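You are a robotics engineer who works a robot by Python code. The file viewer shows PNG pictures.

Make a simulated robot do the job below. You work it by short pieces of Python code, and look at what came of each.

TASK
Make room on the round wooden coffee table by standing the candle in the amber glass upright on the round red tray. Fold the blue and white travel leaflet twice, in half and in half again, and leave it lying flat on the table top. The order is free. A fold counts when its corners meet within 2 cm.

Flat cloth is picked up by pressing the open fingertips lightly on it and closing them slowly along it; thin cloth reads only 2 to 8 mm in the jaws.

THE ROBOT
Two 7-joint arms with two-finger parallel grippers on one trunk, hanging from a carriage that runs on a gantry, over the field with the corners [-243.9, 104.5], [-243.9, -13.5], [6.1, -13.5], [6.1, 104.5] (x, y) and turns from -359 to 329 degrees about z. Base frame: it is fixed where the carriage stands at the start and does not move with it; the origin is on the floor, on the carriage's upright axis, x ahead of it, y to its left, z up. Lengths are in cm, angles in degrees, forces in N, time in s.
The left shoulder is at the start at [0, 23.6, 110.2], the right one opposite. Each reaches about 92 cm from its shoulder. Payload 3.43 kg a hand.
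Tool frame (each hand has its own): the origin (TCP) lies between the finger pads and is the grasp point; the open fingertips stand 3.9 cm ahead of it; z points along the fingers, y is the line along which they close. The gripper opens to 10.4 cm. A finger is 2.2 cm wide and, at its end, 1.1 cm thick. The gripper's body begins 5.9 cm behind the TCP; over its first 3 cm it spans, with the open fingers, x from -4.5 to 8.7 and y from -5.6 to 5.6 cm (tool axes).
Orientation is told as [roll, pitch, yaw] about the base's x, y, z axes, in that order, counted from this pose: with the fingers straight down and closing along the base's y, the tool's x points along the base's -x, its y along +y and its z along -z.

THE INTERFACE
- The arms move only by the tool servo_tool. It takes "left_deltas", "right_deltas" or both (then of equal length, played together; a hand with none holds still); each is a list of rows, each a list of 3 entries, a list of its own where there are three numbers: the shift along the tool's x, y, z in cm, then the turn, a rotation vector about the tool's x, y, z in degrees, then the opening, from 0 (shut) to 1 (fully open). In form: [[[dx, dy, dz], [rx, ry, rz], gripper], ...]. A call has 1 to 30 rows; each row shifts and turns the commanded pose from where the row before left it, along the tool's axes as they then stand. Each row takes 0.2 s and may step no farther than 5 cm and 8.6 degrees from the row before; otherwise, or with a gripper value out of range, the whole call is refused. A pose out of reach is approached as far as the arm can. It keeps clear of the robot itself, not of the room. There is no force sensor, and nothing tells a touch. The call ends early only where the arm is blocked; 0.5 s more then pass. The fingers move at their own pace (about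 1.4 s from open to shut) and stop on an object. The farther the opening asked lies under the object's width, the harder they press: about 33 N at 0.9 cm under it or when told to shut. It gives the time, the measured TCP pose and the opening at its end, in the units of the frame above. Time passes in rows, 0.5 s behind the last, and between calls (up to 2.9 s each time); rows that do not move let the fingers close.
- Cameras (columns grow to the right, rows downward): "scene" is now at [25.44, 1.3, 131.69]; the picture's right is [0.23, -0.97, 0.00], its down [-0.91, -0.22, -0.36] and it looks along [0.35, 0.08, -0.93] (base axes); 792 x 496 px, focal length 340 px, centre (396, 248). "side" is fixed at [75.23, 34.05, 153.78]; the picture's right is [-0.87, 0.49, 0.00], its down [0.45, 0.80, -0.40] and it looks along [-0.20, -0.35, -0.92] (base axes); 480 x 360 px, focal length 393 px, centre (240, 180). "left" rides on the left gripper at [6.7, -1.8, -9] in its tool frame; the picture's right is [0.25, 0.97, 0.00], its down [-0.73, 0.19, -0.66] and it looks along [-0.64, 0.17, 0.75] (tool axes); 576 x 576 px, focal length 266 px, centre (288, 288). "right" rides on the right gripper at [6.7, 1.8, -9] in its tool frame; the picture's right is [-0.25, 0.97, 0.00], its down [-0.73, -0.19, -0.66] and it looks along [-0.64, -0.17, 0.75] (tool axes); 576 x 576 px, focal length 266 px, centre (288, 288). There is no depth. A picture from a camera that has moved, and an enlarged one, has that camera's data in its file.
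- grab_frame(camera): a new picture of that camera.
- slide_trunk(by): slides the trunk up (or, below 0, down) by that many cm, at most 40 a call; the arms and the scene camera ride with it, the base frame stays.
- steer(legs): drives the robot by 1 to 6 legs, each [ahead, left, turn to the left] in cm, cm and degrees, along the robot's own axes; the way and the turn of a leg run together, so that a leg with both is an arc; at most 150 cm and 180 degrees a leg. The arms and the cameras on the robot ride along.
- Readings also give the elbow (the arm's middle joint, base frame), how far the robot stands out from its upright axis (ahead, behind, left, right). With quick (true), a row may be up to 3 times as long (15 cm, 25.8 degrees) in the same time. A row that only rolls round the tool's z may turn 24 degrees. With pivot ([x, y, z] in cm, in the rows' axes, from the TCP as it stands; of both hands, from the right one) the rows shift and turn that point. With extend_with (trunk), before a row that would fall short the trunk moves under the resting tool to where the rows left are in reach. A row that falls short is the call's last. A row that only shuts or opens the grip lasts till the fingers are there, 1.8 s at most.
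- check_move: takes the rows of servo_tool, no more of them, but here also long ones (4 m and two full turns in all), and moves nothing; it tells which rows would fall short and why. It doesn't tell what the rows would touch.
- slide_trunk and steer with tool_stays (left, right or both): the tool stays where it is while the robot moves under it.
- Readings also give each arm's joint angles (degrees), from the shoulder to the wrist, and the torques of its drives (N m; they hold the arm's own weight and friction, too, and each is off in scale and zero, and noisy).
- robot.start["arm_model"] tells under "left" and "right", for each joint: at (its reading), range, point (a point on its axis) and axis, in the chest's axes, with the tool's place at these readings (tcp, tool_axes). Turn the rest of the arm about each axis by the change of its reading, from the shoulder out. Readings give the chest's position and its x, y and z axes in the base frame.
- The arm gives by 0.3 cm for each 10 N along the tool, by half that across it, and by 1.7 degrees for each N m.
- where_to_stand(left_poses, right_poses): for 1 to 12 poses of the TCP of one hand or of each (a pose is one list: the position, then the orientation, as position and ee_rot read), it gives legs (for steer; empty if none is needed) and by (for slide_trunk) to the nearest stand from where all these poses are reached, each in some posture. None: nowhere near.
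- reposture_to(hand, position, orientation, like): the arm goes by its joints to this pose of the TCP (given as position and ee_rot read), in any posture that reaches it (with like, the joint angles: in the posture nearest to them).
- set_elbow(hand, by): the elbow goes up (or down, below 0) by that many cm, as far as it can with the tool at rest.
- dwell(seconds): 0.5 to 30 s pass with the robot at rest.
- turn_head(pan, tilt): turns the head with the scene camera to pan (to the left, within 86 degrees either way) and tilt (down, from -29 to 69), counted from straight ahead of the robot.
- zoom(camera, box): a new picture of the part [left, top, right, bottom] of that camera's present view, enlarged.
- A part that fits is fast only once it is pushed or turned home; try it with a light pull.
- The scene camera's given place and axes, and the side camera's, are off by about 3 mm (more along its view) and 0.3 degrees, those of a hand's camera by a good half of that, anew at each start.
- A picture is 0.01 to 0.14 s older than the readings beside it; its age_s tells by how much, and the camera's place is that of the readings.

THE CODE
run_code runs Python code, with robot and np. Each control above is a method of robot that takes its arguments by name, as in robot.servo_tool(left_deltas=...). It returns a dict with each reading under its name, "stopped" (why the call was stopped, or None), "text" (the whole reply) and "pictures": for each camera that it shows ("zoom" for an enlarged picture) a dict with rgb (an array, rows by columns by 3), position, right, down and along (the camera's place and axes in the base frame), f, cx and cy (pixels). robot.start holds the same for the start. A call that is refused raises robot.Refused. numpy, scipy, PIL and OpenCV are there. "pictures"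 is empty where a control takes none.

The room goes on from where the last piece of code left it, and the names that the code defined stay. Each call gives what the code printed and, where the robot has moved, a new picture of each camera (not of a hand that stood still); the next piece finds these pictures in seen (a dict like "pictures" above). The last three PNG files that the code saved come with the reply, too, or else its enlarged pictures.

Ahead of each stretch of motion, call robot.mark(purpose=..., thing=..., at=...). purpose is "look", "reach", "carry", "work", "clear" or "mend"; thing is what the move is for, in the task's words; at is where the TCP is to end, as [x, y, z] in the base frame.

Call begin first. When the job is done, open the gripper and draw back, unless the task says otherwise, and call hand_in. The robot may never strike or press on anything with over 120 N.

Request:
begin()

```text
The code runs in /workdir/runs/start0.
time: 0.0
left_position: [31.24, 10.65, 79.27]
left_ee_rot: [0.0, 0.0, 0.1]
left_opening: 10.39
left_joint angles: [-22.6, -63.6, 95.1, 78.6, 55.8, -142.5, 78.4]
left_joint torques: [0.67, 7.19, 13.49, 8.96, 0.02, -0.05, 0.01]
left_elbow: [-2.67, 25.04, 91.13]
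right_position: [30.2, -13.14, 71.32]
right_ee_rot: [0.0, 0.0, 0.0]
right_opening: 10.38
right_joint angles: [-19.1, -53.7, 68.5, 91.2, 50.1, -134.6, 69.2]
right_joint torques: [0.4, 5.56, 14.56, 9.18, 0.08, -0.07, 0.18]
right_elbow: [-4.97, -25.15, 86.09]
trunk travel left (down, up): [-11.5, 52.5]
robot x, y, heading: [0.15, -0.23, 0.0]
stands out: [36.8, 22.0, 36.7, 35.2]
chest position: [0.04, -0.02, 110.14]
chest axes: [[1.0, 0.0, 0.0], [0.0, 1.0, 0.0], [0.0, 0.0, 1.0]]
head pan, tilt: [13.5, 68.8]
at 0 s; pictures: scene, right, left, side
```

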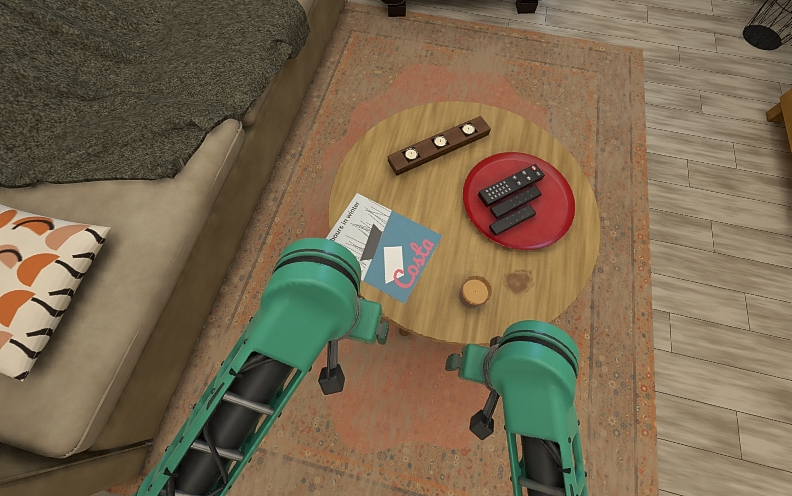

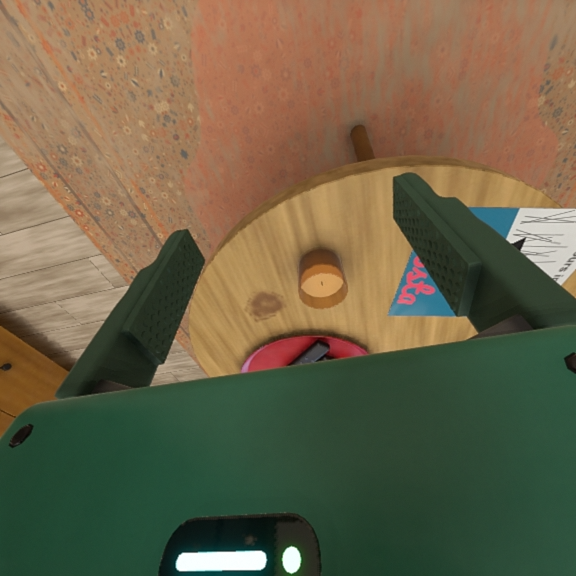

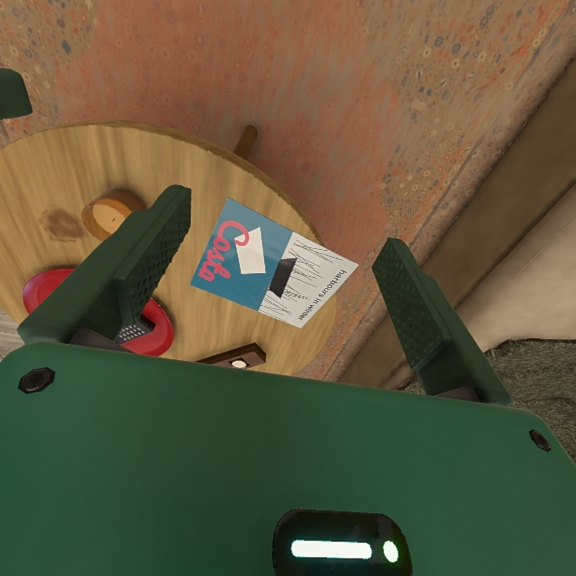

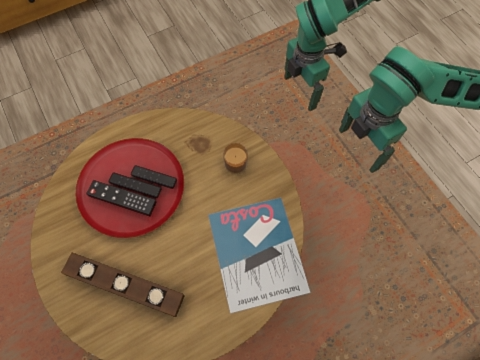

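```python
import numpy as np, json
from PIL import Image
S=robot.start
print(S.keys())
print(S['arm_model'])
for k,p in S['pictures'].items():
    print(k,{a:(b if a!='rgb' else b.shape) for a,b in p.items()})
z1=robot.zoom(camera='side',box=[190,180,330,320])
z2=robot.zoom(camera='side',box=[60,120,270,260])
z3=robot.zoom(camera='scene',box=[320,130,600,330])
print(z1['text'])
```

```text
dict_keys(['stopped', 'text', 'time', 'left_position', 'left_ee_rot', 'left_opening', 'left_joint angles', 'left_joint torques', 'left_elbow', 'right_position', 'right_ee_rot', 'right_opening', 'right_joint angles', 'right_joint torques', 'right_elbow', 'trunk travel left (down, up)', 'robot x, y, heading', 'stands out', 'chest position', 'chest axes', 'head pan, tilt', 'pictures', 'arm_model'])
{'left': {'at': [-22.6, -63.56, 95.11, 78.62, 55.84, -142.51, 78.44], 'range': [[-107.0, 107.0], [-66.0, 124.0], [-26.0, 95.0], [2.0, 147.0], [-164.0, 164.0], [-164.0, 164.0], [-172.0, 172.0]], 'point': [[0.0, 23.59, 10.28], [0.0, 23.59, 0.0], [-13.37, 29.15, -7.2], [-2.6, 24.67, -19.01], [9.03, 19.83, -18.38], [31.23, 10.59, -9.55], [31.23, 10.59, -16.55]], 'axis': [[0.0, 0.0, 1.0], [-0.3842, -0.9232, 0.0], [-0.3842, -0.9232, 0.0], [-0.3842, -0.9232, 0.0], [-0.8666, 0.3607, -0.3448], [-0.8484, -0.1736, 0.5001], [-0.0001, -0.0001, 1.0]], 'slides': [False, False, False, False, False, False, False], 'tcp': [31.23, 10.6, -31.0], 'tool_axes': [[-1.0, 0.0, -0.0001], [0.0, 1.0, 0.0001], [0.0001, 0.0001, -1.0]]}, 'right': {'at': [-19.11, -53.66, 68.54, 91.18, 50.05, -134.58, 69.15], 'range': [[-107.0, 107.0], [-66.0, 124.0], [-26.0, 95.0], [2.0, 147.0], [-164.0, 164.0], [-164.0, 164.0], [-172.0, 172.0]], 'point': [[0.0, -23.59, 10.28], [0.0, -23.59, 0.0], [-12.31, -27.85, -9.58], [-4.96, -25.31, -24.24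], [6.97, -21.18, -24.52], [30.22, -13.12, -17.44], [30.22, -13.12, -24.44]], 'axis': [[0.0, 0.0, -1.0], [0.3274, -0.9449, 0.0], [0.3274, -0.9449, 0.0], [0.3274, -0.9449, 0.0], [0.908, 0.3146, 0.2766], [0.8097, -0.3079, -0.4996], [0.0005, -0.0003, -1.0]], 'slides': [False, False, False, False, False, False, False], 'tcp': [30.23, -13.13, -38.88], 'tool_axes': [[-1.0, -0.0005, -0.0005], [-0.0006, 1.0, -0.0003], [0.0005, -0.0003, -1.0]]}}
scene {'position': array([ 25.44,   1.3 , 131.69]), 'right': array([ 0.2337, -0.9723,  0.    ]), 'down': array([-0.9062, -0.2178, -0.3624]), 'along': array([ 0.3523,  0.0847, -0.932 ]), 'f': 340.0, 'cx': 396.0, 'cy': 248.0, 'age_s': 0.029, 'rgb': (496, 792, 3)}
right {'position': array([ 23.61, -11.36,  80.38]), 'right': array([2.525e-01, 9.676e-01, 3.000e-04]), 'down': array([ 0.7294, -0.1906,  0.657 ]), 'along': array([ 0.6358, -0.1656, -0.7539]), 'f': 266.2, 'cx': 288.0, 'cy': 288.0, 'age_s': 0.044, 'rgb': (576, 576, 3)}
left {'position': array([24.27,  8.76, 88.04]), 'right': array([-0.2528,  0.9675, -0.0016]), 'down': array([0.7293, 0.1916, 0.6568]), 'along': array([ 0.6358,  0.1649, -0.7541]), 'f': 266.2, 'cx': 288.0, 'cy': 288.0, 'age_s': 0.042, 'rgb': (576, 576, 3)}
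side {'position': array([ 75.23,  34.05, 153.78]), 'right': array([-0.8704,  0.4923,  0.    ]), 'down': array([ 0.4514,  0.7981, -0.399 ]), 'along': array([-0.1965, -0.3473, -0.9169]), 'f': 393.1, 'cx': 240.0, 'cy': 180.0, 'age_s': 0.113, 'rgb': (360, 480, 3)}
2.57 times; it has an f, cx and cy of its own
at 0 s; pictures: 002_zoom.png, 003_zoom.png, 004_zoom.png
```

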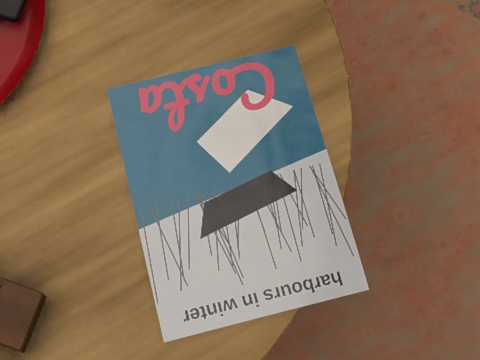

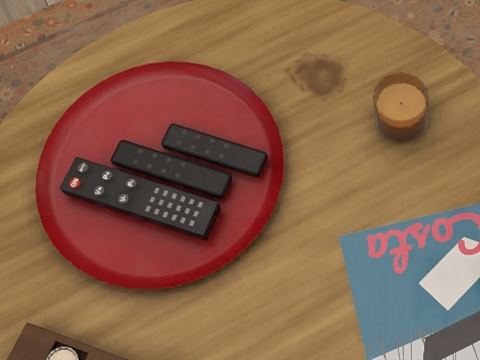

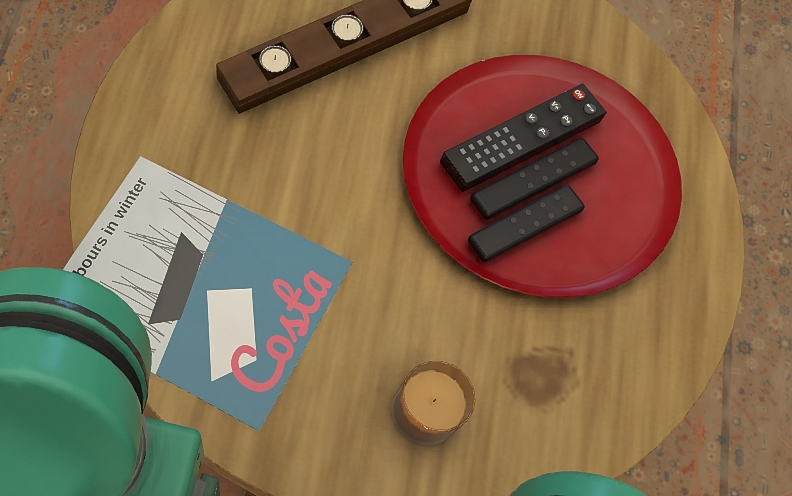

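```python
from scipy.spatial.transform import Rotation as Rot
def ray(p,u,v):
    d=p['right']*(u-p['cx'])/p['f']+p['down']*(v-p['cy'])/p['f']+p['along']
    return np.array(p['position'],float),d/np.linalg.norm(d)
def onz(p,u,v,z):
    o,d=ray(p,u,v); return o+d*(z-o[2])/d[2]
def tri(*obs):
    A=np.zeros((3,3));b=np.zeros(3);rs=[]
    for p,u,v in obs:
        o,d=ray(p,u,v);M=np.eye(3)-np.outer(d,d);A+=M;b+=M@o;rs.append((o,M))
    x=np.linalg.solve(A,b)
    return x.round(2),[round(float(np.linalg.norm(M@(x-o))),2) for o,M in rs]
def proj(p,X):
    d=np.array(X,float)-p['position']
    return np.array([p['cx']+p['f']*(d@p['right'])/(d@p['along']),p['cy']+p['f']*(d@p['down'])/(d@p['along'])])
P=S['pictures']
Z1,Z2,Z3=[z['pictures']['zoom'] for z in (z1,z2,z3)]
print('blue far',tri((Z1,108,89),(Z3,351,262),(P['left'],190.5,284.5),(P['right'],388.5,316)))
print('blue near',tri((Z1,294,46),(Z3,259,431),(P['left'],228,197)))
print('white far',tri((Z1,164,342),(Z3,141,156),(P['left'],301,328)))
print('white near',tri((Z1,369,290),(P['left'],359,264)))
print('wick',tri((Z2,402,104),(Z3,434,401),(P['left'],113,219),(P['right'],322,284)))
print('red btn',tri((Z2,75,183),(Z3,579,95)))
print('stain',tri((Z2,317,74),(Z3,541,377),(P['right'],265,304),(P['left'],59,224)))
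zl=robot.zoom(camera='left',box=[170,170,380,380])
zr=robot.zoom(camera='right',box=[230,220,400,390])
zs=robot.zoom(camera='scene',box=[450,140,590,260])
```

```text
blue far (array([65.09, -2.18, 44.9 ]), [0.16, 0.31, 0.11, 0.26])
blue near (array([44.  ,  3.5 , 44.26]), [0.14, 0.12, 0.12])
white far (array([72.85, 24.65, 44.39]), [0.12, 0.28, 0.19])
white near (array([51.54, 30.79, 43.87]), [0.01, 0.01])
wick (array([ 50.07, -12.95,  49.3 ]), [0.26, 0.19, 0.16, 0.21])
red btn (array([ 91.66, -24.64,  46.62]), [0.01, 0.01])
stain (array([ 56.72, -24.75,  44.47]), [0.27, 0.2, 0.28, 0.53])
at 0 s; pictures: 005_zoom.png, 006_zoom.png, 007_zoom.png
```

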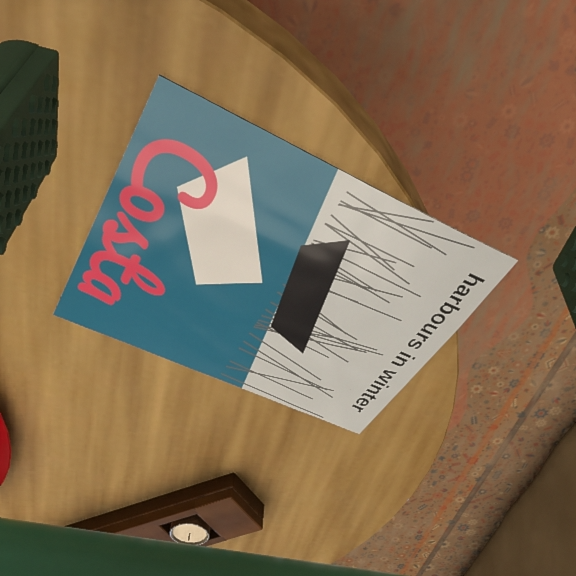

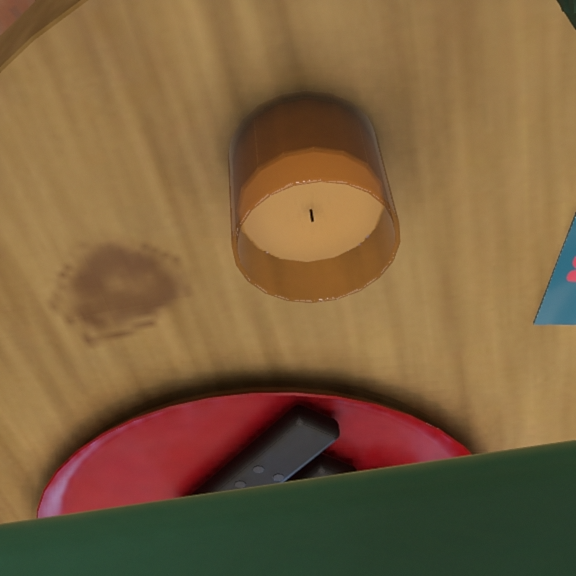

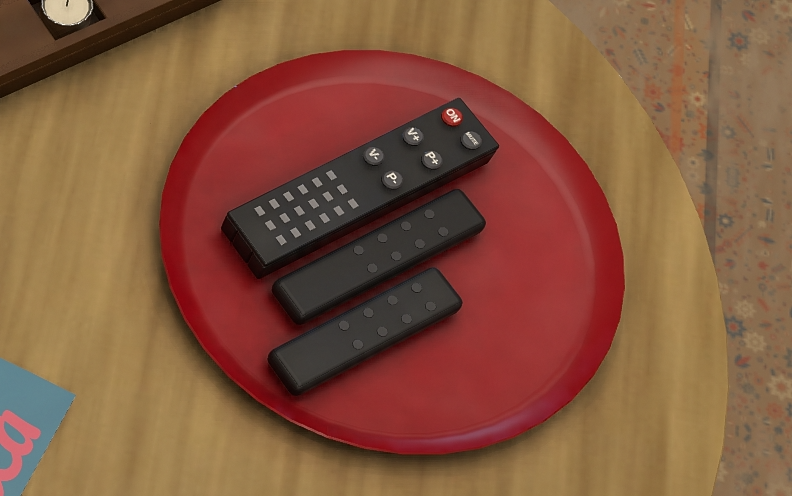

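```python
import cv2
def ortho(p,z,x0,x1,y0,y1,s=10,grid=5):
    # picture: up = +x, left = +y
    H=int((x1-x0)*s);W=int((y1-y0)*s)
    xs=x1-(np.arange(H)+.5)/s; ys=y1-(np.arange(W)+.5)/s
    X,Y=np.meshgrid(xs,ys,indexing='ij')
    D=np.stack([X,Y,np.full_like(X,z)],-1)-np.array(p['position'])
    a=D@p['along']
    u=(p['cx']+p['f']*(D@p['right'])/a-.5).astype(np.float32);v=(p['cy']+p['f']*(D@p['down'])/a-.5).astype(np.float32)
    u[a<=0]=-5
    im=cv2.remap(np.ascontiguousarray(p['rgb']),u,v,cv2.INTER_CUBIC)
    if grid:
        ov=im.copy()
        for x in np.arange(np.ceil(x0/grid)*grid,x1,grid):
            r=int((x1-x)*s);cv2.line(ov,(0,r),(W,r),(255,255,255),1);cv2.putText(im,'%g'%x,(2,r-2),0,.4,(0,255,0),1);cv2.putText(ov,'%g'%x,(2,r-2),0,.4,(0,255,0),1)
        for y in np.arange(np.ceil(y0/grid)*grid,y1,grid):
            c=int((y1-y)*s);cv2.line(ov,(c,0),(c,H),(255,255,255),1);cv2.putText(im,'%g'%y,(c+2,12),0,.4,(0,255,0),1);cv2.putText(ov,'%g'%y,(c+2,12),0,.4,(0,255,0),1)
        im=cv2.addWeighted(im,.7,ov,.3,0)
    return im
def save(im,n): Image.fromarray(im).save(n)
zA=robot.zoom(camera='scene',box=[310,90,620,350])['pictures']['zoom']
zB=robot.zoom(camera='side',box=[20,90,330,360])['pictures']['zoom']
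save(ortho(zA,44.4,30,120,-50,40),'oa.png');save(ortho(zB,44.4,30,120,-50,40),'ob.png')
```

```text
at 0 s; pictures: oa.png, ob.png
```

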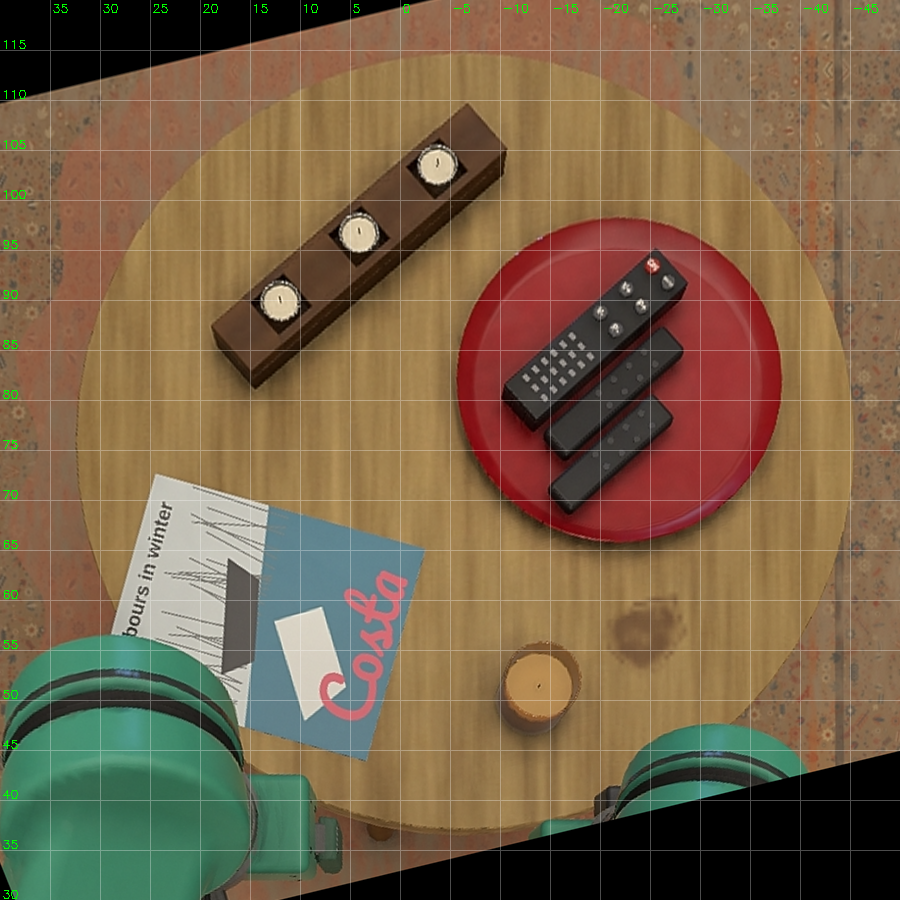

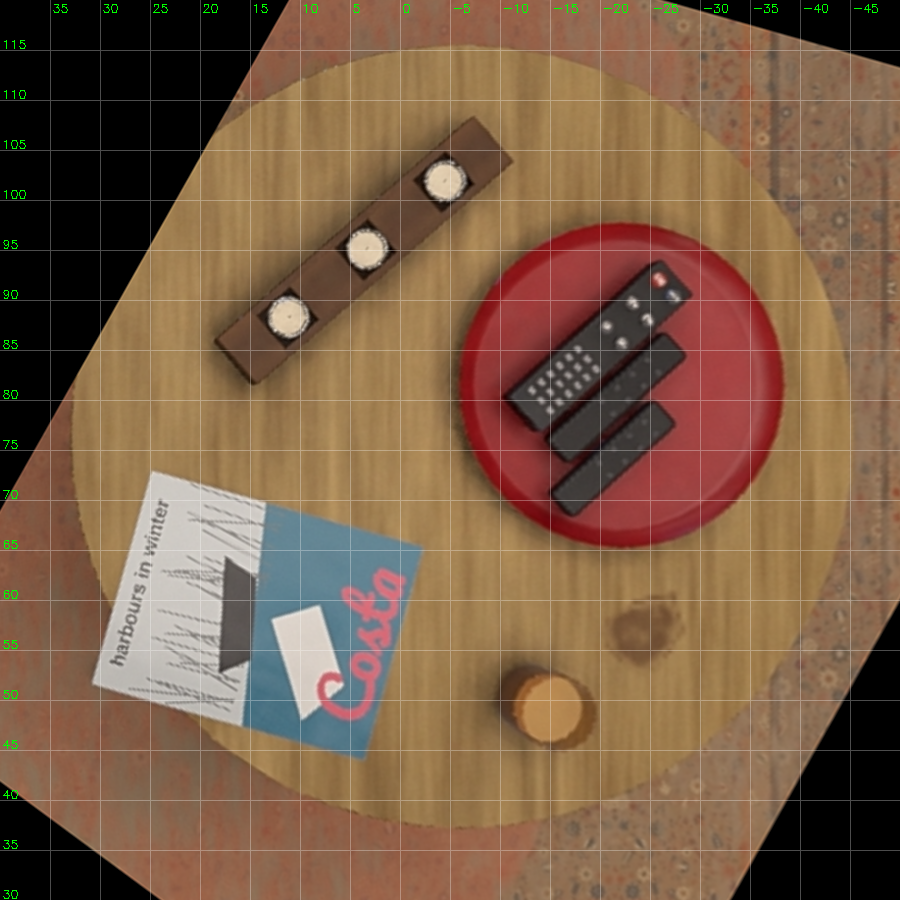

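```python
for k in ('left','right'):
    print(k,proj(P['scene'],P[k]['position']),proj(P['side'],P[k]['position']),proj(P['scene'],S[k+'_position']),proj(P['side'],S[k+'_position']))
g1=robot.zoom(camera='side',box=[270,0,480,180])
g2=robot.zoom(camera='scene',box=[270,230,600,450])
g3=robot.zoom(camera='scene',box=[440,265,520,320])
```

```text
left [333.43238281 374.80318613] [398.61094472  95.70147936] [345.1188158  324.98808868] [363.66950633 139.33070371]
right [483.62293844 417.69383052] [335.20084444  52.40436664] [486.83110761 372.14361114] [302.2226728   82.20805919]
at 0 s; pictures: 010_zoom.png, 011_zoom.png, 012_zoom.png
```

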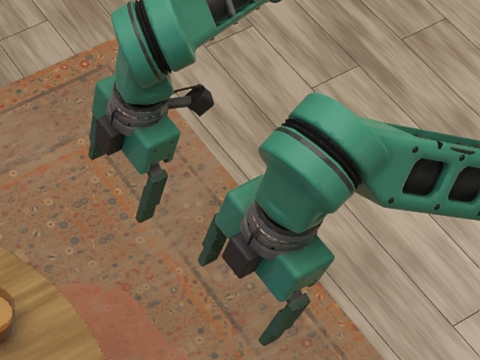

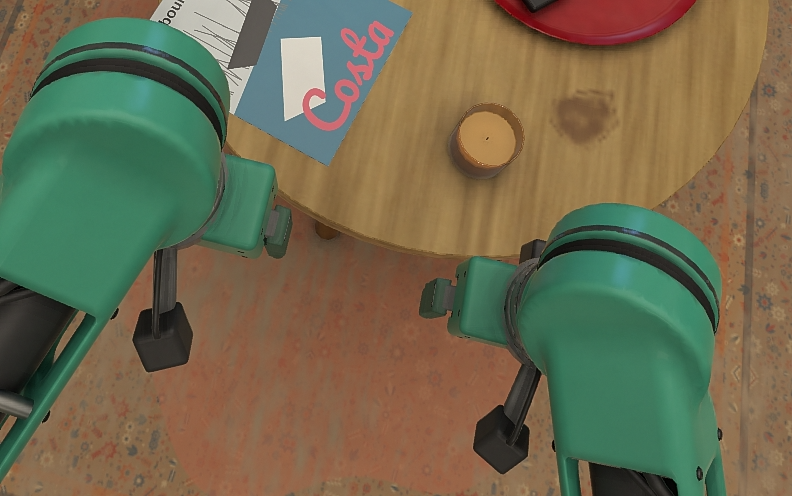

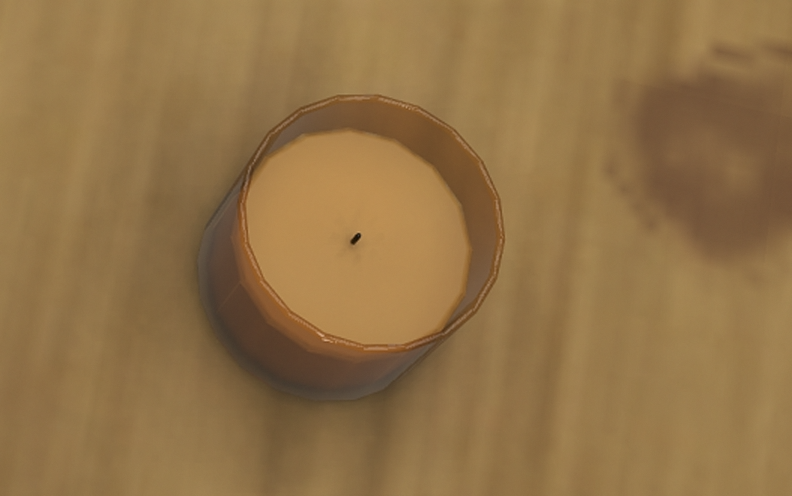

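```python
G3=g3['pictures']['zoom'];ZR=zr['pictures']['zoom'];ZS=zs['pictures']['zoom'];ZL=zl['pictures']['zoom']
from scipy.optimize import least_squares
def fitcircle(obs,x0):
    def f(q):
        return [np.linalg.norm(onz(p,u,v,q[2])[:2]-q[:2])-q[3] for p,u,v in obs]
    r=least_squares(f,x0);return r.x.round(2),np.abs(r.fun).max().round(2)
print('rim',fitcircle([(G3,u,v) for u,v in [(345,95),(505,235),(365,350),(237,212),(460,130),(270,132),(272,305),(475,305)]]+[(ZR,u,v) for u,v in [(232,242),(400,238),(315,302),(312,180)]],[50,-13,52,3.5]))
print('tray rim',fitcircle([(ZS,u,v) for u,v in [(360,50),(160,222),(420,454),(625,280),(235,88),(560,405),(545,130),(230,377)]]+[(Z2,u,v) for u,v in [(180,61),(36,185),(135,291),(284,157)]],[81,-22,46,16]))
for n,(a,b) in dict(r3a=((268,353),(266,154)),r3b=((433,268),(173,124))).items(): pass
print('small remote', [onz(ZS,u,v,46.3).round(1) for u,v in [(267,353),(290,388),(464,303),(435,267)]])
print('mid remote', [onz(ZS,u,v,46.4).round(1) for u,v in [(272,284),(297,319),(487,222),(459,188)]])
print('big remote', [onz(ZS,u,v,46.5).round(1) for u,v in [(225,214),(262,266),(499,146),(460,98)]])
print('floor', [onz(ZS,u,v,44.8).round(1) for u,v in [(597,280),(585,220),(420,438),(530,405),(570,365),(370,82),(190,220)]])
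t1=robot.zoom(camera='scene',box=[490,175,590,255])['pictures']['zoom']
t2=robot.zoom(camera='side',box=[70,130,190,240])['pictures']['zoom']
save(ortho(t1,44.8,62,100,-42,-3,s=20,grid=2),'oa.png');save(ortho(t2,44.8,62,100,-42,-3,s=20,grid=2),'ob.png')
```

```text
rim (array([ 49.83, -12.94,  51.73,   3.54]), np.float64(0.09))
tray rim (array([ 81.42, -21.63,  45.13,  16.05]), np.float64(0.53))
small remote [array([ 70.2, -14.3,  46.3]), array([ 68. , -16.2,  46.3]), array([ 77.1, -26.8,  46.3]), array([ 79.4, -24.6,  46.3])]
mid remote [array([ 75.4, -13.9,  46.4]), array([ 73.2, -15.9,  46.4]), array([ 83.7, -27.8,  46.4]), array([ 86. , -25.6,  46.4])]
big remote [array([ 80. , -10. ,  46.5]), array([ 76.6, -13.1,  46.5]), array([ 90.1, -28.1,  46.5]), array([ 93.5, -25. ,  46.5])]
floor [array([ 82. , -36.1,  44.8]), array([ 86.6, -35.1,  44.8]), array([ 67.2, -25.3,  44.8]), array([ 71.3, -32.3,  44.8]), array([ 74.9, -34.7,  44.8]), array([ 94.7, -19. ,  44.8]), array([80.1, -7.9, 44.8])]
at 0 s; pictures: oa.png, ob.png
```

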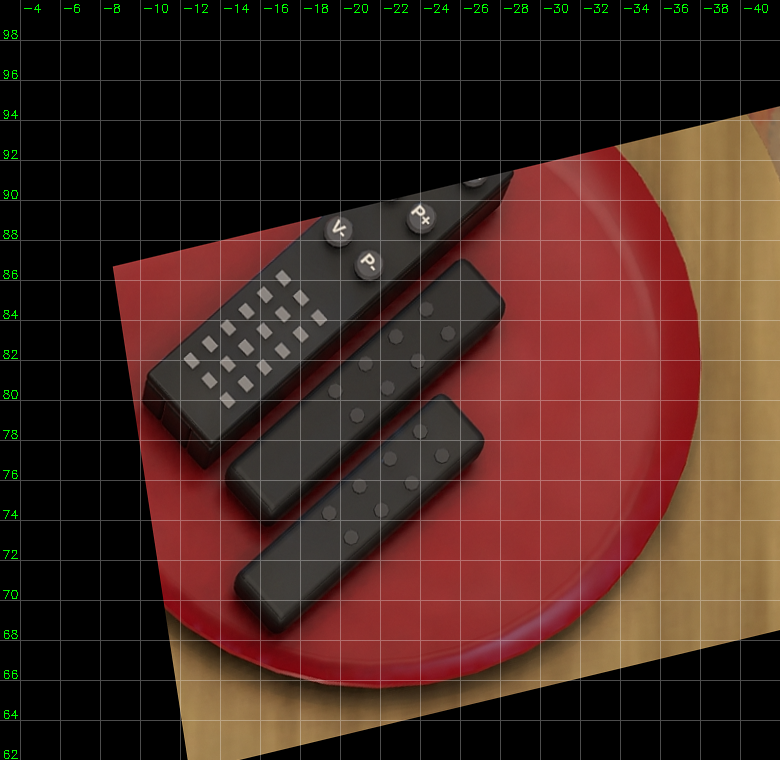

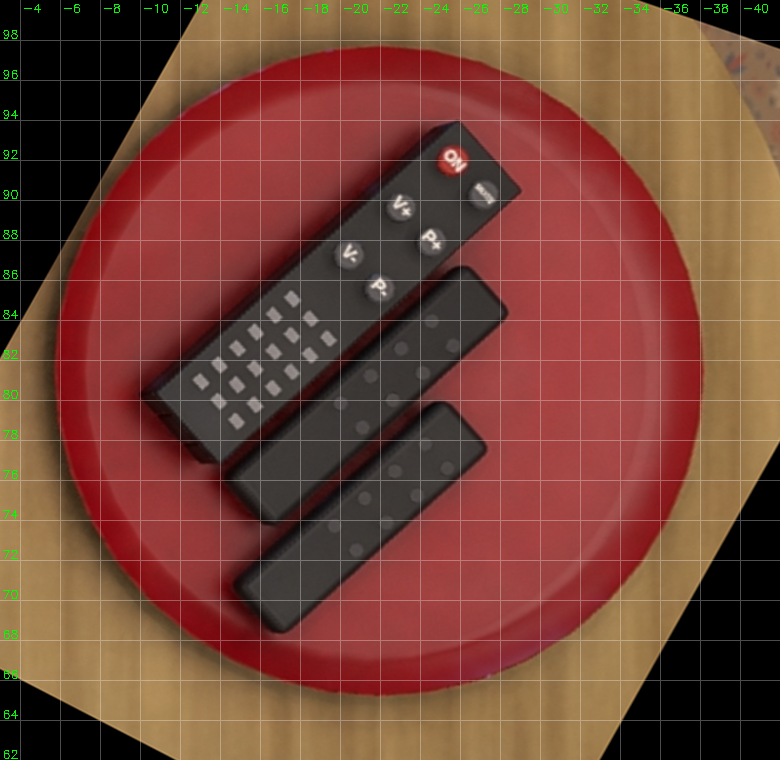

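```python
AM=S['arm_model']
R0=np.diag([-1.,1,-1])
def Rrpy(rpy): return Rot.from_euler('xyz',rpy,degrees=True).as_matrix()@R0
def rpyR(R): return Rot.from_matrix(R@R0.T).as_euler('xyz',degrees=True)
def fk(h,q,pts=False):
    m=AM[h];R=np.eye(3);t=np.zeros(3);out=[]
    for i in range(7):
        a=np.array(m['axis'][i]);p=np.array(m['point'][i]);out.append(R@p+t)
        Ri=Rot.from_rotvec(a/np.linalg.norm(a)*np.radians(q[i]-m['at'][i])).as_matrix()
        t=t+R@(p-Ri@p);R=R@Ri
    T=R@np.array(m['tcp'])+t;A=R@np.array(m['tool_axes']).T
    return (T,A,out) if pts else (T,A)
def ik(h,pos,R,q0,chest,head=0):
    Rc=Rot.from_euler('z',head,degrees=True).as_matrix()
    p=Rc.T@(np.array(pos)-chest);Rr=Rc.T@R
    lo,hi=np.array(AM[h]['range']).T
    q0=np.clip(q0,lo+.01,hi-.01)
    def f(q):
        T,A=fk(h,q);return np.r_[T-p,30*Rot.from_matrix(A@Rr.T).as_rotvec(),.002*(q-q0)]
    r=least_squares(f,q0,bounds=(lo,hi));return r.x,np.linalg.norm(r.fun[:6])
print(fk('left',S['left_joint angles']))
def Rzy(z,y):
    z=np.array(z,float);z/=np.linalg.norm(z);y=np.array(y,float);y=y-z*(y@z);y/=np.linalg.norm(y);return np.stack([np.cross(y,z),y,z],1)
def Rtilt(t,az=0):
    a=np.radians(az);t=np.radians(t)
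    return Rzy([np.sin(t)*np.cos(a),np.sin(t)*np.sin(a),-np.cos(t)],[-np.sin(a),np.cos(a),0])
for cx in (0,5.5):
  for t in (20,30,35,40,45,50):
    R=Rtilt(t,-6);ch=np.array([cx,0,99.])
    r1=ik('right',np.array([49.9,-12.9,49.6])-1.8*R[:,2],R,np.array(S['right_joint angles']),ch)
    r2=ik('right',np.array([79.8,-31.1,50])-1.8*R[:,2],R,r1[0],ch)
    print(cx,t,r1[0].round(),round(r1[1],2),r2[0].round(),round(r2[1],2))
R=Rtilt(35,-6)
print(robot.where_to_stand(right_poses=[list(np.array([79.8,-31.1,50])-1.8*R[:,2])+list(rpyR(R))])['text'])
```

```text
(array([ 31.20834805,  10.62133496, -31.04481286]), array([[-9.99999658e-01,  3.70959311e-04, -7.45900289e-04],
       [ 3.70183616e-04,  9.99999410e-01,  1.02641452e-03],
       [ 7.46280589e-04,  1.02613803e-03, -9.99999205e-01]]))
0 20 [-15. -19.  48.  67.  20. -92.  49.] 0.0 [  5.  68. -13.  19.  15. -58.  16.] 5.8
0 30 [-17. -26.  47.  73.  10. -79.  48.] 0.0 [  5.  67. -13.  19.  12. -46.  13.] 3.47
0 35 [-18. -29.  47.  75.   4. -72.  48.] 0.0 [  5.  65. -13.  19.  10. -40.  12.] 2.47
0 40 [-19. -31.  46.  76.  -2. -65.  49.] 0.0 [  5.  64. -13.  19.   8. -34.  10.] 1.61
0 45 [-20. -33.  44.  78.  -9. -58.  51.] 0.0 [  5.  63. -13.  19.   5. -27.   9.] 0.93
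0 50 [-21. -34.  43.  79. -16. -52.  54.] 0.0 [  5.  61. -13.  19.   3. -20.   8.] 0.43
5.5 20 [-18. -32.  51.  77.  20. -93.  52.] 0.0 [  6.  68. -13.  19.  16. -61.  17.] 1.27
5.5 30 [-20. -38.  49.  82.   9. -79.  51.] 0.0 [  6.  46.   6.  27.  15. -57.  16.] 0.01
5.5 35 [-21. -40.  48.  84.   3. -72.  51.] 0.0 [  6.  38.  12.  31.  14. -54.  15.] 0.0
5.5 40 [-23. -42.  47.  85.  -4. -65.  53.] 0.0 [  6.  32.  15.  34.  12. -48.  13.] 0.0
5.5 45 [-24. -43.  45.  86. -12. -59.  56.] 0.0 [  6.  28.  17.  37.  11. -42.  11.] 0.0
5.5 50 [-25. -44.  43.  87. -20. -53.  60.] 0.0 [  6.  25.  17.  39.   9. -36.  10.] 0.0
legs: [[6.09, -7.5, 0.0], [0.0, 0.0, 30.0]]
by: -10.0
at 0 s; pictures: scene, side
```

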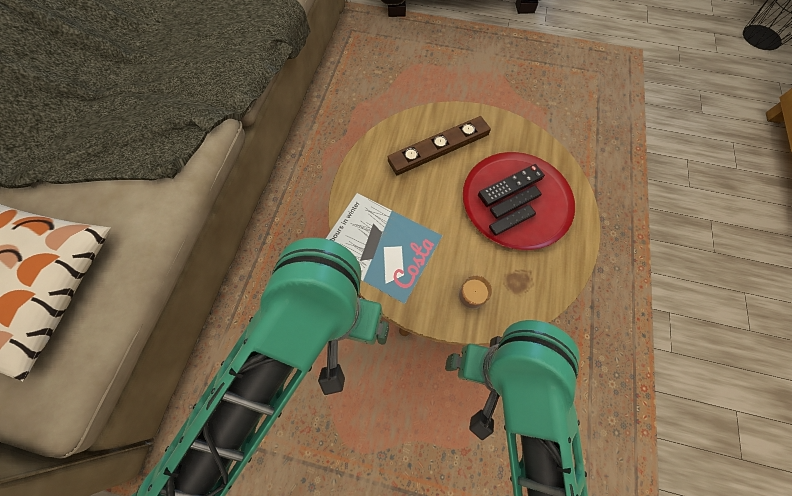

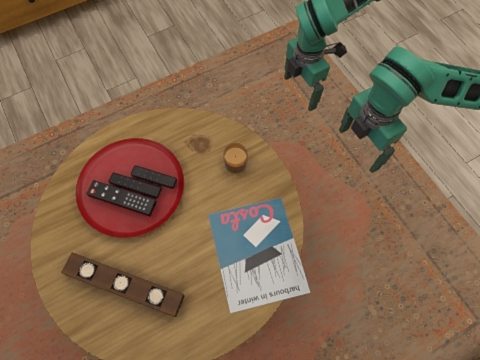

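```python
from scipy.spatial.transform import Slerp
from scipy.interpolate import PchipInterpolator
CMD={};LAST={}
def upd(r,sync=()):
    global LAST
    LAST=r
    for h in sync:
        CMD[h]=[np.array(r[h+'_position'],float),Rrpy(r[h+'_ee_rot']),CMD[h][2] if h in CMD else 1.0]
def show(r):
    print('stopped',r['stopped'],'t',r['time'])
    for h in ('left','right'):
        if h+'_position' in r:
            print(h,r[h+'_position'],r[h+'_ee_rot'],'open',r[h+'_opening'],'err',(np.array(r[h+'_position'])-CMD[h][0]).round(2),'q',r[h+'_joint angles'],'tau',r[h+'_joint torques'])
    print('chest',r.get('chest position'))
def path(h,wps,v=3.0,w=7.0,n=None,ease=True,start=None):
    """wps: list of (pos,R,grip); gives list of poses"""
    st=start or CMD[h]
    Ps=[st[0]];Rs=[st[1]];Gs=[st[2]]
    for p,R,g in wps:
        Ps.append(Ps[-1] if p is None else np.array(p,float));Rs.append(Rs[-1] if R is None else R);Gs.append(Gs[-1] if g is None else g)
    s=[0]
    for i in range(1,len(Ps)):
        s.append(s[-1]+max(np.linalg.norm(Ps[i]-Ps[i-1])/v,np.degrees(Rot.from_matrix(Rs[i-1].T@Rs[i]).magnitude())/w,1e-3))
    s=np.array(s);T=s[-1]
    N=n or max(1,int(np.ceil(T+(2 if ease and T>1 else 0))))
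    if ease and N>3:
        sp=np.ones(N);sp[0]=sp[-1]=.35;sp[1]=min(sp[1],.75);sp[-2]=.7
    else: sp=np.ones(N)
    ts=np.minimum(np.cumsum(sp)/sp.sum()*T,T)
    fp=PchipInterpolator(s,np.array(Ps));fr=Slerp(s,Rot.from_matrix(np.array(Rs)))
    return [[fp(t),fr(t).as_matrix(),float(np.interp(t,s,Gs))] for t in ts]
def torows(st,poses):
    rows=[];p,R=st[0],st[1]
    for q,Q,g in poses:
        rows.append([[float(x) for x in R.T@(q-p)],[float(x) for x in np.degrees(Rot.from_matrix(R.T@Q).as_rotvec())],float(np.clip(g,0,1))]);p,R=q,Q
    return rows
def play(left=None,right=None,check=False,**kw):
    d={k:list(v) for k,v in (('left',left),('right',right)) if v}
    N=max(len(v) for v in d.values())
    for k in d: d[k]+= [d[k][-1]]*(N-len(d[k]))
    if check:
        r=robot.check_move(**{k+'_deltas':torows(CMD[k],v[:30]) for k,v in d.items()});print(r['text']);return r
    for i in range(0,N,30):
        r=robot.servo_tool(**{k+'_deltas':torows(CMD[k],v[i:i+30]) for k,v in d.items()},**kw)
        for k,v in d.items(): CMD[k]=list(v[i:i+30][-1])
        upd(r)
        if r['stopped']:
            print(r['text']);upd(r,d.keys());break
    show(r);return r
def hold(h,g=None,n=1,start=None):
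    st=start or CMD[h];return [[st[0],st[1],st[2] if g is None else g]]*n
upd(S,('left','right'))
RC=Rtilt(35,-6)
candle=np.array([49.9,-12.95,49.6]);gp=candle-1.8*RC[:,2]
robot.mark(purpose='reach',thing='candle in the amber glass',at=[float(x) for x in gp])
r=robot.steer(legs=[[5.5,0,0]]);upd(r,('left','right'));show(r)
r=robot.slide_trunk(by=-11);upd(r,('left','right'));show(r)
r=play(right=path('right',[(gp-7*RC[:,2],RC,1)]))
print(r['text'])
```

```text
stopped None t 1.3
left [36.96, 10.55, 79.26] [0.0, -0.1, 0.1] open 10.39 err [0. 0. 0.] q [-22.6, -63.6, 95.1, 78.6, 55.8, -142.5, 78.4] tau [0.72, 6.94, 13.5, 8.67, 0.04, -0.11, -0.04]
right [35.98, -13.04, 71.33] [0.0, -0.1, 0.0] open 10.38 err [0. 0. 0.] q [-19.1, -53.6, 68.6, 91.2, 50.1, -134.6, 69.2] tau [0.38, 5.08, 13.92, 9.2, 0.21, -0.19, 0.27]
chest [5.55, -0.11, 110.03]
stopped None t 3.2
left [36.82, 10.62, 68.23] [0.0, 0.0, 0.1] open 10.39 err [0. 0. 0.] q [-22.6, -63.0, 94.4, 78.8, 55.8, -142.5, 78.4] tau [0.18, 7.08, 13.46, 8.75, -0.02, 0.01, -0.01]
right [35.84, -13.03, 60.35] [0.0, 0.0, 0.0] open 10.38 err [0. 0. 0.] q [-19.1, -53.1, 67.5, 91.6, 50.0, -134.5, 69.1] tau [0.2, 5.59, 13.71, 8.95, 0.03, -0.03, 0.11]
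chest [5.5, 0.08, 99.38]
stopped None t 5.2
left [36.81, 10.61, 68.2] [0.0, 0.0, 0.1] open 10.39 err [-0.01 -0.01 -0.03] q [-22.6, -63.0, 94.4, 78.8, 55.8, -142.4, 78.4] tau [0.64, 7.13, 13.48, 8.92, 0.05, -0.03, 0.0]
right [44.75, -12.51, 56.77] [-0.2, -35.1, -5.9] open 10.38 err [-0.13 -0.09 -0.04] q [-24.7, -45.9, 45.4, 99.9, 5.2, -82.1, 56.0] tau [0.34, 4.61, 12.63, 10.09, -0.37, 0.31, 0.14]
chest [5.49, 0.08, 99.38]
time: 5.2
left_position: [36.81, 10.61, 68.2]
left_ee_rot: [0.0, 0.0, 0.1]
left_opening: 10.39
left_joint angles: [-22.6, -63.0, 94.4, 78.8, 55.8, -142.4, 78.4]
left_joint torques: [0.64, 7.13, 13.48, 8.92, 0.05, -0.03, 0.0]
left_elbow: [2.93, 24.75, 79.98]
right_position: [44.75, -12.51, 56.77]
right_ee_rot: [-0.2, -35.1, -5.9]
right_opening: 10.38
right_joint angles: [-24.7, -45.9, 45.4, 99.9, 5.2, -82.1, 56.0]
right_joint torques: [0.34, 4.61, 12.63, 10.09, -0.37, 0.31, 0.14]
right_elbow: [-1.61, -27.03, 72.12]
right joints allow a turn about the tool's z of: [110.0, -220.0]
trunk travel left (down, up): [-0.5, 63.5]
robot x, y, heading: [5.52, 0.05, -0.3]
stands out: [43.0, 21.9, 36.7, 36.3]
chest position: [5.49, 0.08, 99.38]
chest axes: [[1.0, 0.0, 0.0], [0.0, 1.0, 0.0], [0.0, 0.0, 1.0]]
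head pan, tilt: [13.5, 68.8]
at 5 s; pictures: scene, right, left, side
```

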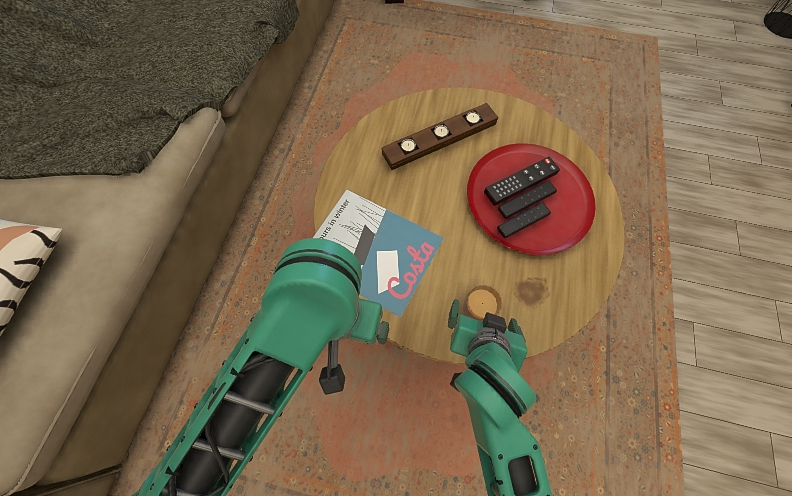

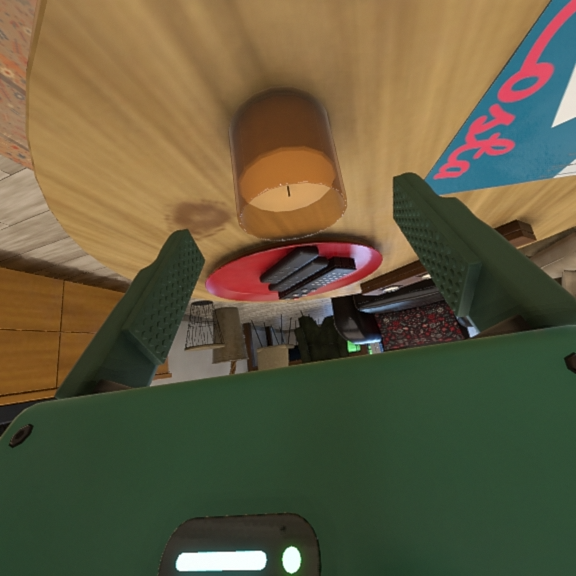

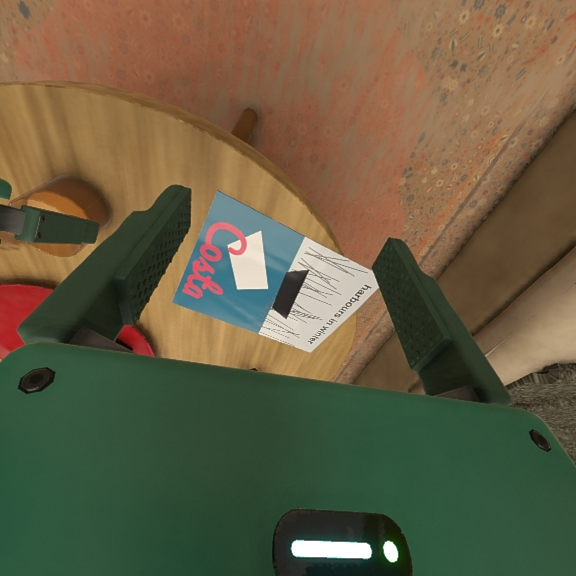

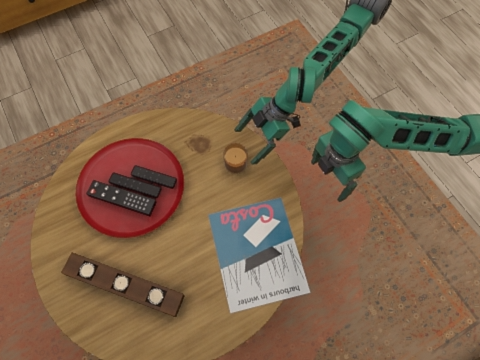

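```python
pr=seen['right']
print(fitcircle([(G3,u,v) for u,v in [(345,95),(505,235),(365,350),(237,212),(460,130),(270,132),(272,305),(475,305)]]+[(pr,u,v) for u,v in [(238,215),(347,200),(295,239),(290,181)]],[50,-13,52,3.5]))
print(tri((pr,288.5,196),(G3,353,243),(ZR,312,221)))
r=play(right=path('right',[(gp,RC,1)],v=2.5)+hold('right',g=0.58,start=[gp,RC,1]))
```

```text
(array([ 49.94, -12.96,  51.35,   3.58]), np.float64(0.14))
(array([ 49.66, -12.88,  50.12]), [0.11, 0.08, 0.18])
stopped None t 7.9
left [36.82, 10.61, 68.2] [0.0, 0.0, 0.1] open 10.39 err [ 0.   -0.01 -0.03] q [-22.6, -63.0, 94.3, 78.8, 55.8, -142.4, 78.4] tau [0.82, 6.91, 13.55, 8.61, 0.02, 0.0, -0.02]
right [48.83, -12.88, 51.01] [-0.1, -35.1, -5.9] open 7.14 err [-0.04 -0.04 -0.06] q [-21.1, -36.2, 40.9, 88.0, 3.0, -72.8, 51.2] tau [0.51, 6.77, 13.05, 10.02, -0.27, 0.34, 0.17]
chest [5.5, 0.08, 99.38]
at 8 s; pictures: scene, right, side
```

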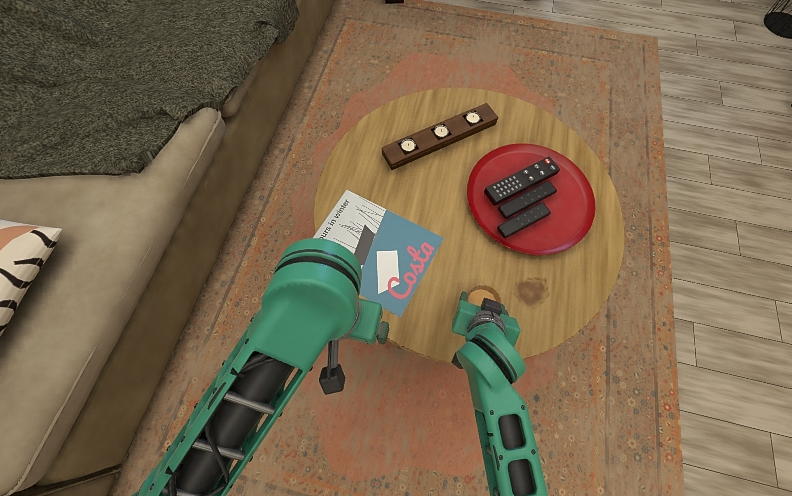

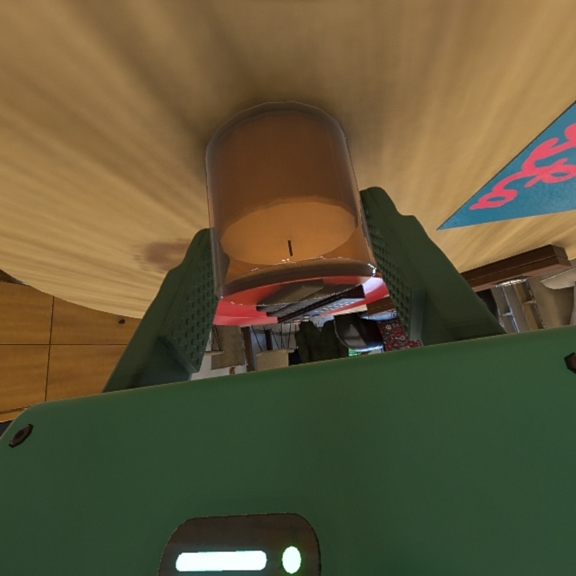

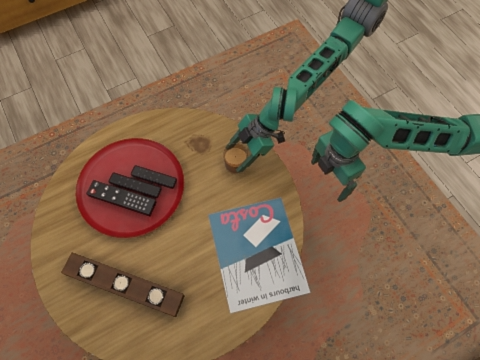

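```python
d=np.array([79.7,-31.1,0])-np.array([49.9,-12.95,0])
pl=gp+d
robot.mark(purpose='carry',thing='candle in the amber glass',at=[float(x) for x in pl+[0,0,.5]])
pp=path('right',[(gp+d*.06+[0,0,4],None,None),(gp+d*.5+[0,0,6],None,None),(gp+d*.92+[0,0,5],None,None),(pl+[0,0,3.2],None,None)],v=3)
play(right=pp,check=True)
r=play(right=pp)
t1=robot.zoom(camera='scene',box=[460,135,610,275])['pictures']['zoom']
t2=robot.zoom(camera='side',box=[70,110,210,240])['pictures']['zoom']
```

```text
every row is in reach
stopped None t 11.4
left [36.77, 10.63, 68.19] [0.0, 0.0, 0.1] open 10.39 err [-0.05  0.01 -0.04] q [-22.6, -63.0, 94.3, 78.8, 55.8, -142.4, 78.4] tau [0.68, 6.45, 13.94, 8.5, 0.14, -0.12, 0.01]
right [78.42, -31.18, 54.23] [-0.1, -34.9, -5.8] open 7.14 err [-0.25 -0.19 -0.04] q [5.8, 33.0, 20.3, 31.2, 15.3, -58.0, 15.6] tau [-0.03, 24.77, 19.91, 11.47, 0.0, 0.69, 0.29]
chest [5.46, 0.1, 99.38]
at 11 s; pictures: scene, right, side, 025_zoom.png, 026_zoom.png
```

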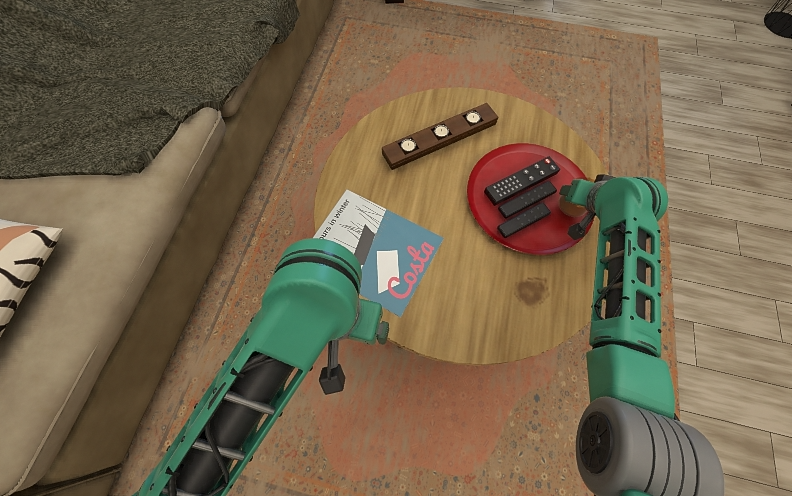

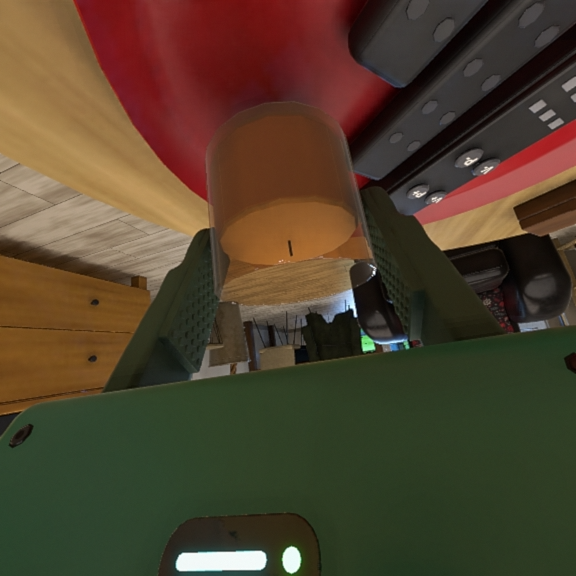

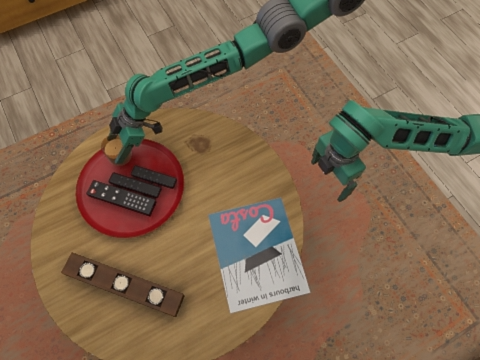

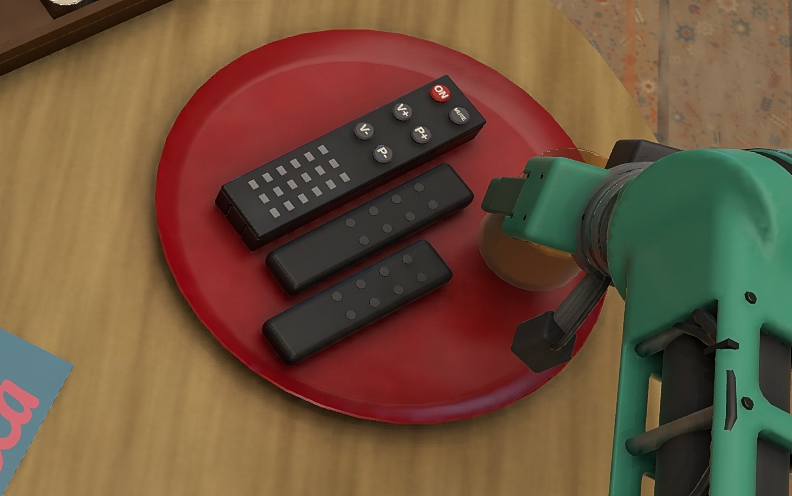

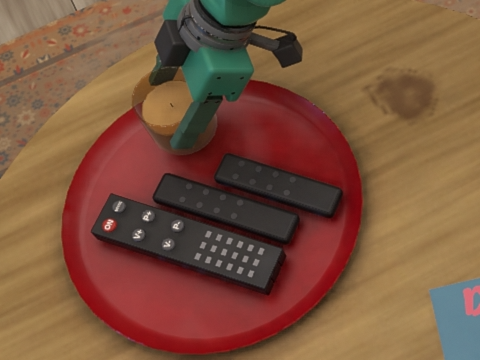

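```python
pr=seen['right']
print('wick',tri((pr,290,253),(t2,172,105)))
print('btn',tri((pr,444,28),(t1,408,260),(t2,240,182)))
print('small corner',onz(pr,352,35,46.2),onz(pr,400,85,46.2),'mid',onz(pr,352,160,46.2))
print('rim',[np.linalg.norm(onz(pr,u,v,46)[:2]-[81.3,-21.6]).round(1) for u,v in [(75,0),(120,100),(200,195),(480,205)]])
r=play(right=path('right',[(pl+[.15,.25,1.0],None,None),(pl+[.2,.25,.35],None,None)],v=.7))
```

```text
wick (array([ 80.08, -30.97,  52.86]), [0.13, 0.13])
btn (array([ 77.58, -23.09,  46.34]), [0.2, 0.48, 0.44])
small corner [ 76.68748158 -26.42468498  46.2       ] [ 79.72693616 -24.40632636  46.2       ] mid [ 83.85426273 -27.00731664  46.2       ]
rim [np.float64(16.0), np.float64(16.0), np.float64(15.9), np.float64(16.9)]
stopped None t 13.3
left [36.8, 10.57, 68.19] [0.0, 0.0, 0.1] open 10.39 err [-0.02 -0.05 -0.04] q [-22.6, -63.3, 94.9, 78.8, 56.1, -142.9, 78.7] tau [0.64, 6.6, 14.21, 8.13, 0.07, -0.15, -0.01]
right [78.83, -30.84, 51.44] [-0.1, -34.9, -5.8] open 7.14 err [-0.04 -0.1   0.02] q [5.5, 37.8, 14.6, 27.2, 13.3, -52.1, 14.3] tau [0.38, 24.95, 19.49, 11.1, 0.1, 0.67, 0.2]
chest [5.52, -0.1, 99.17]
at 13 s; pictures: scene, right, side
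```

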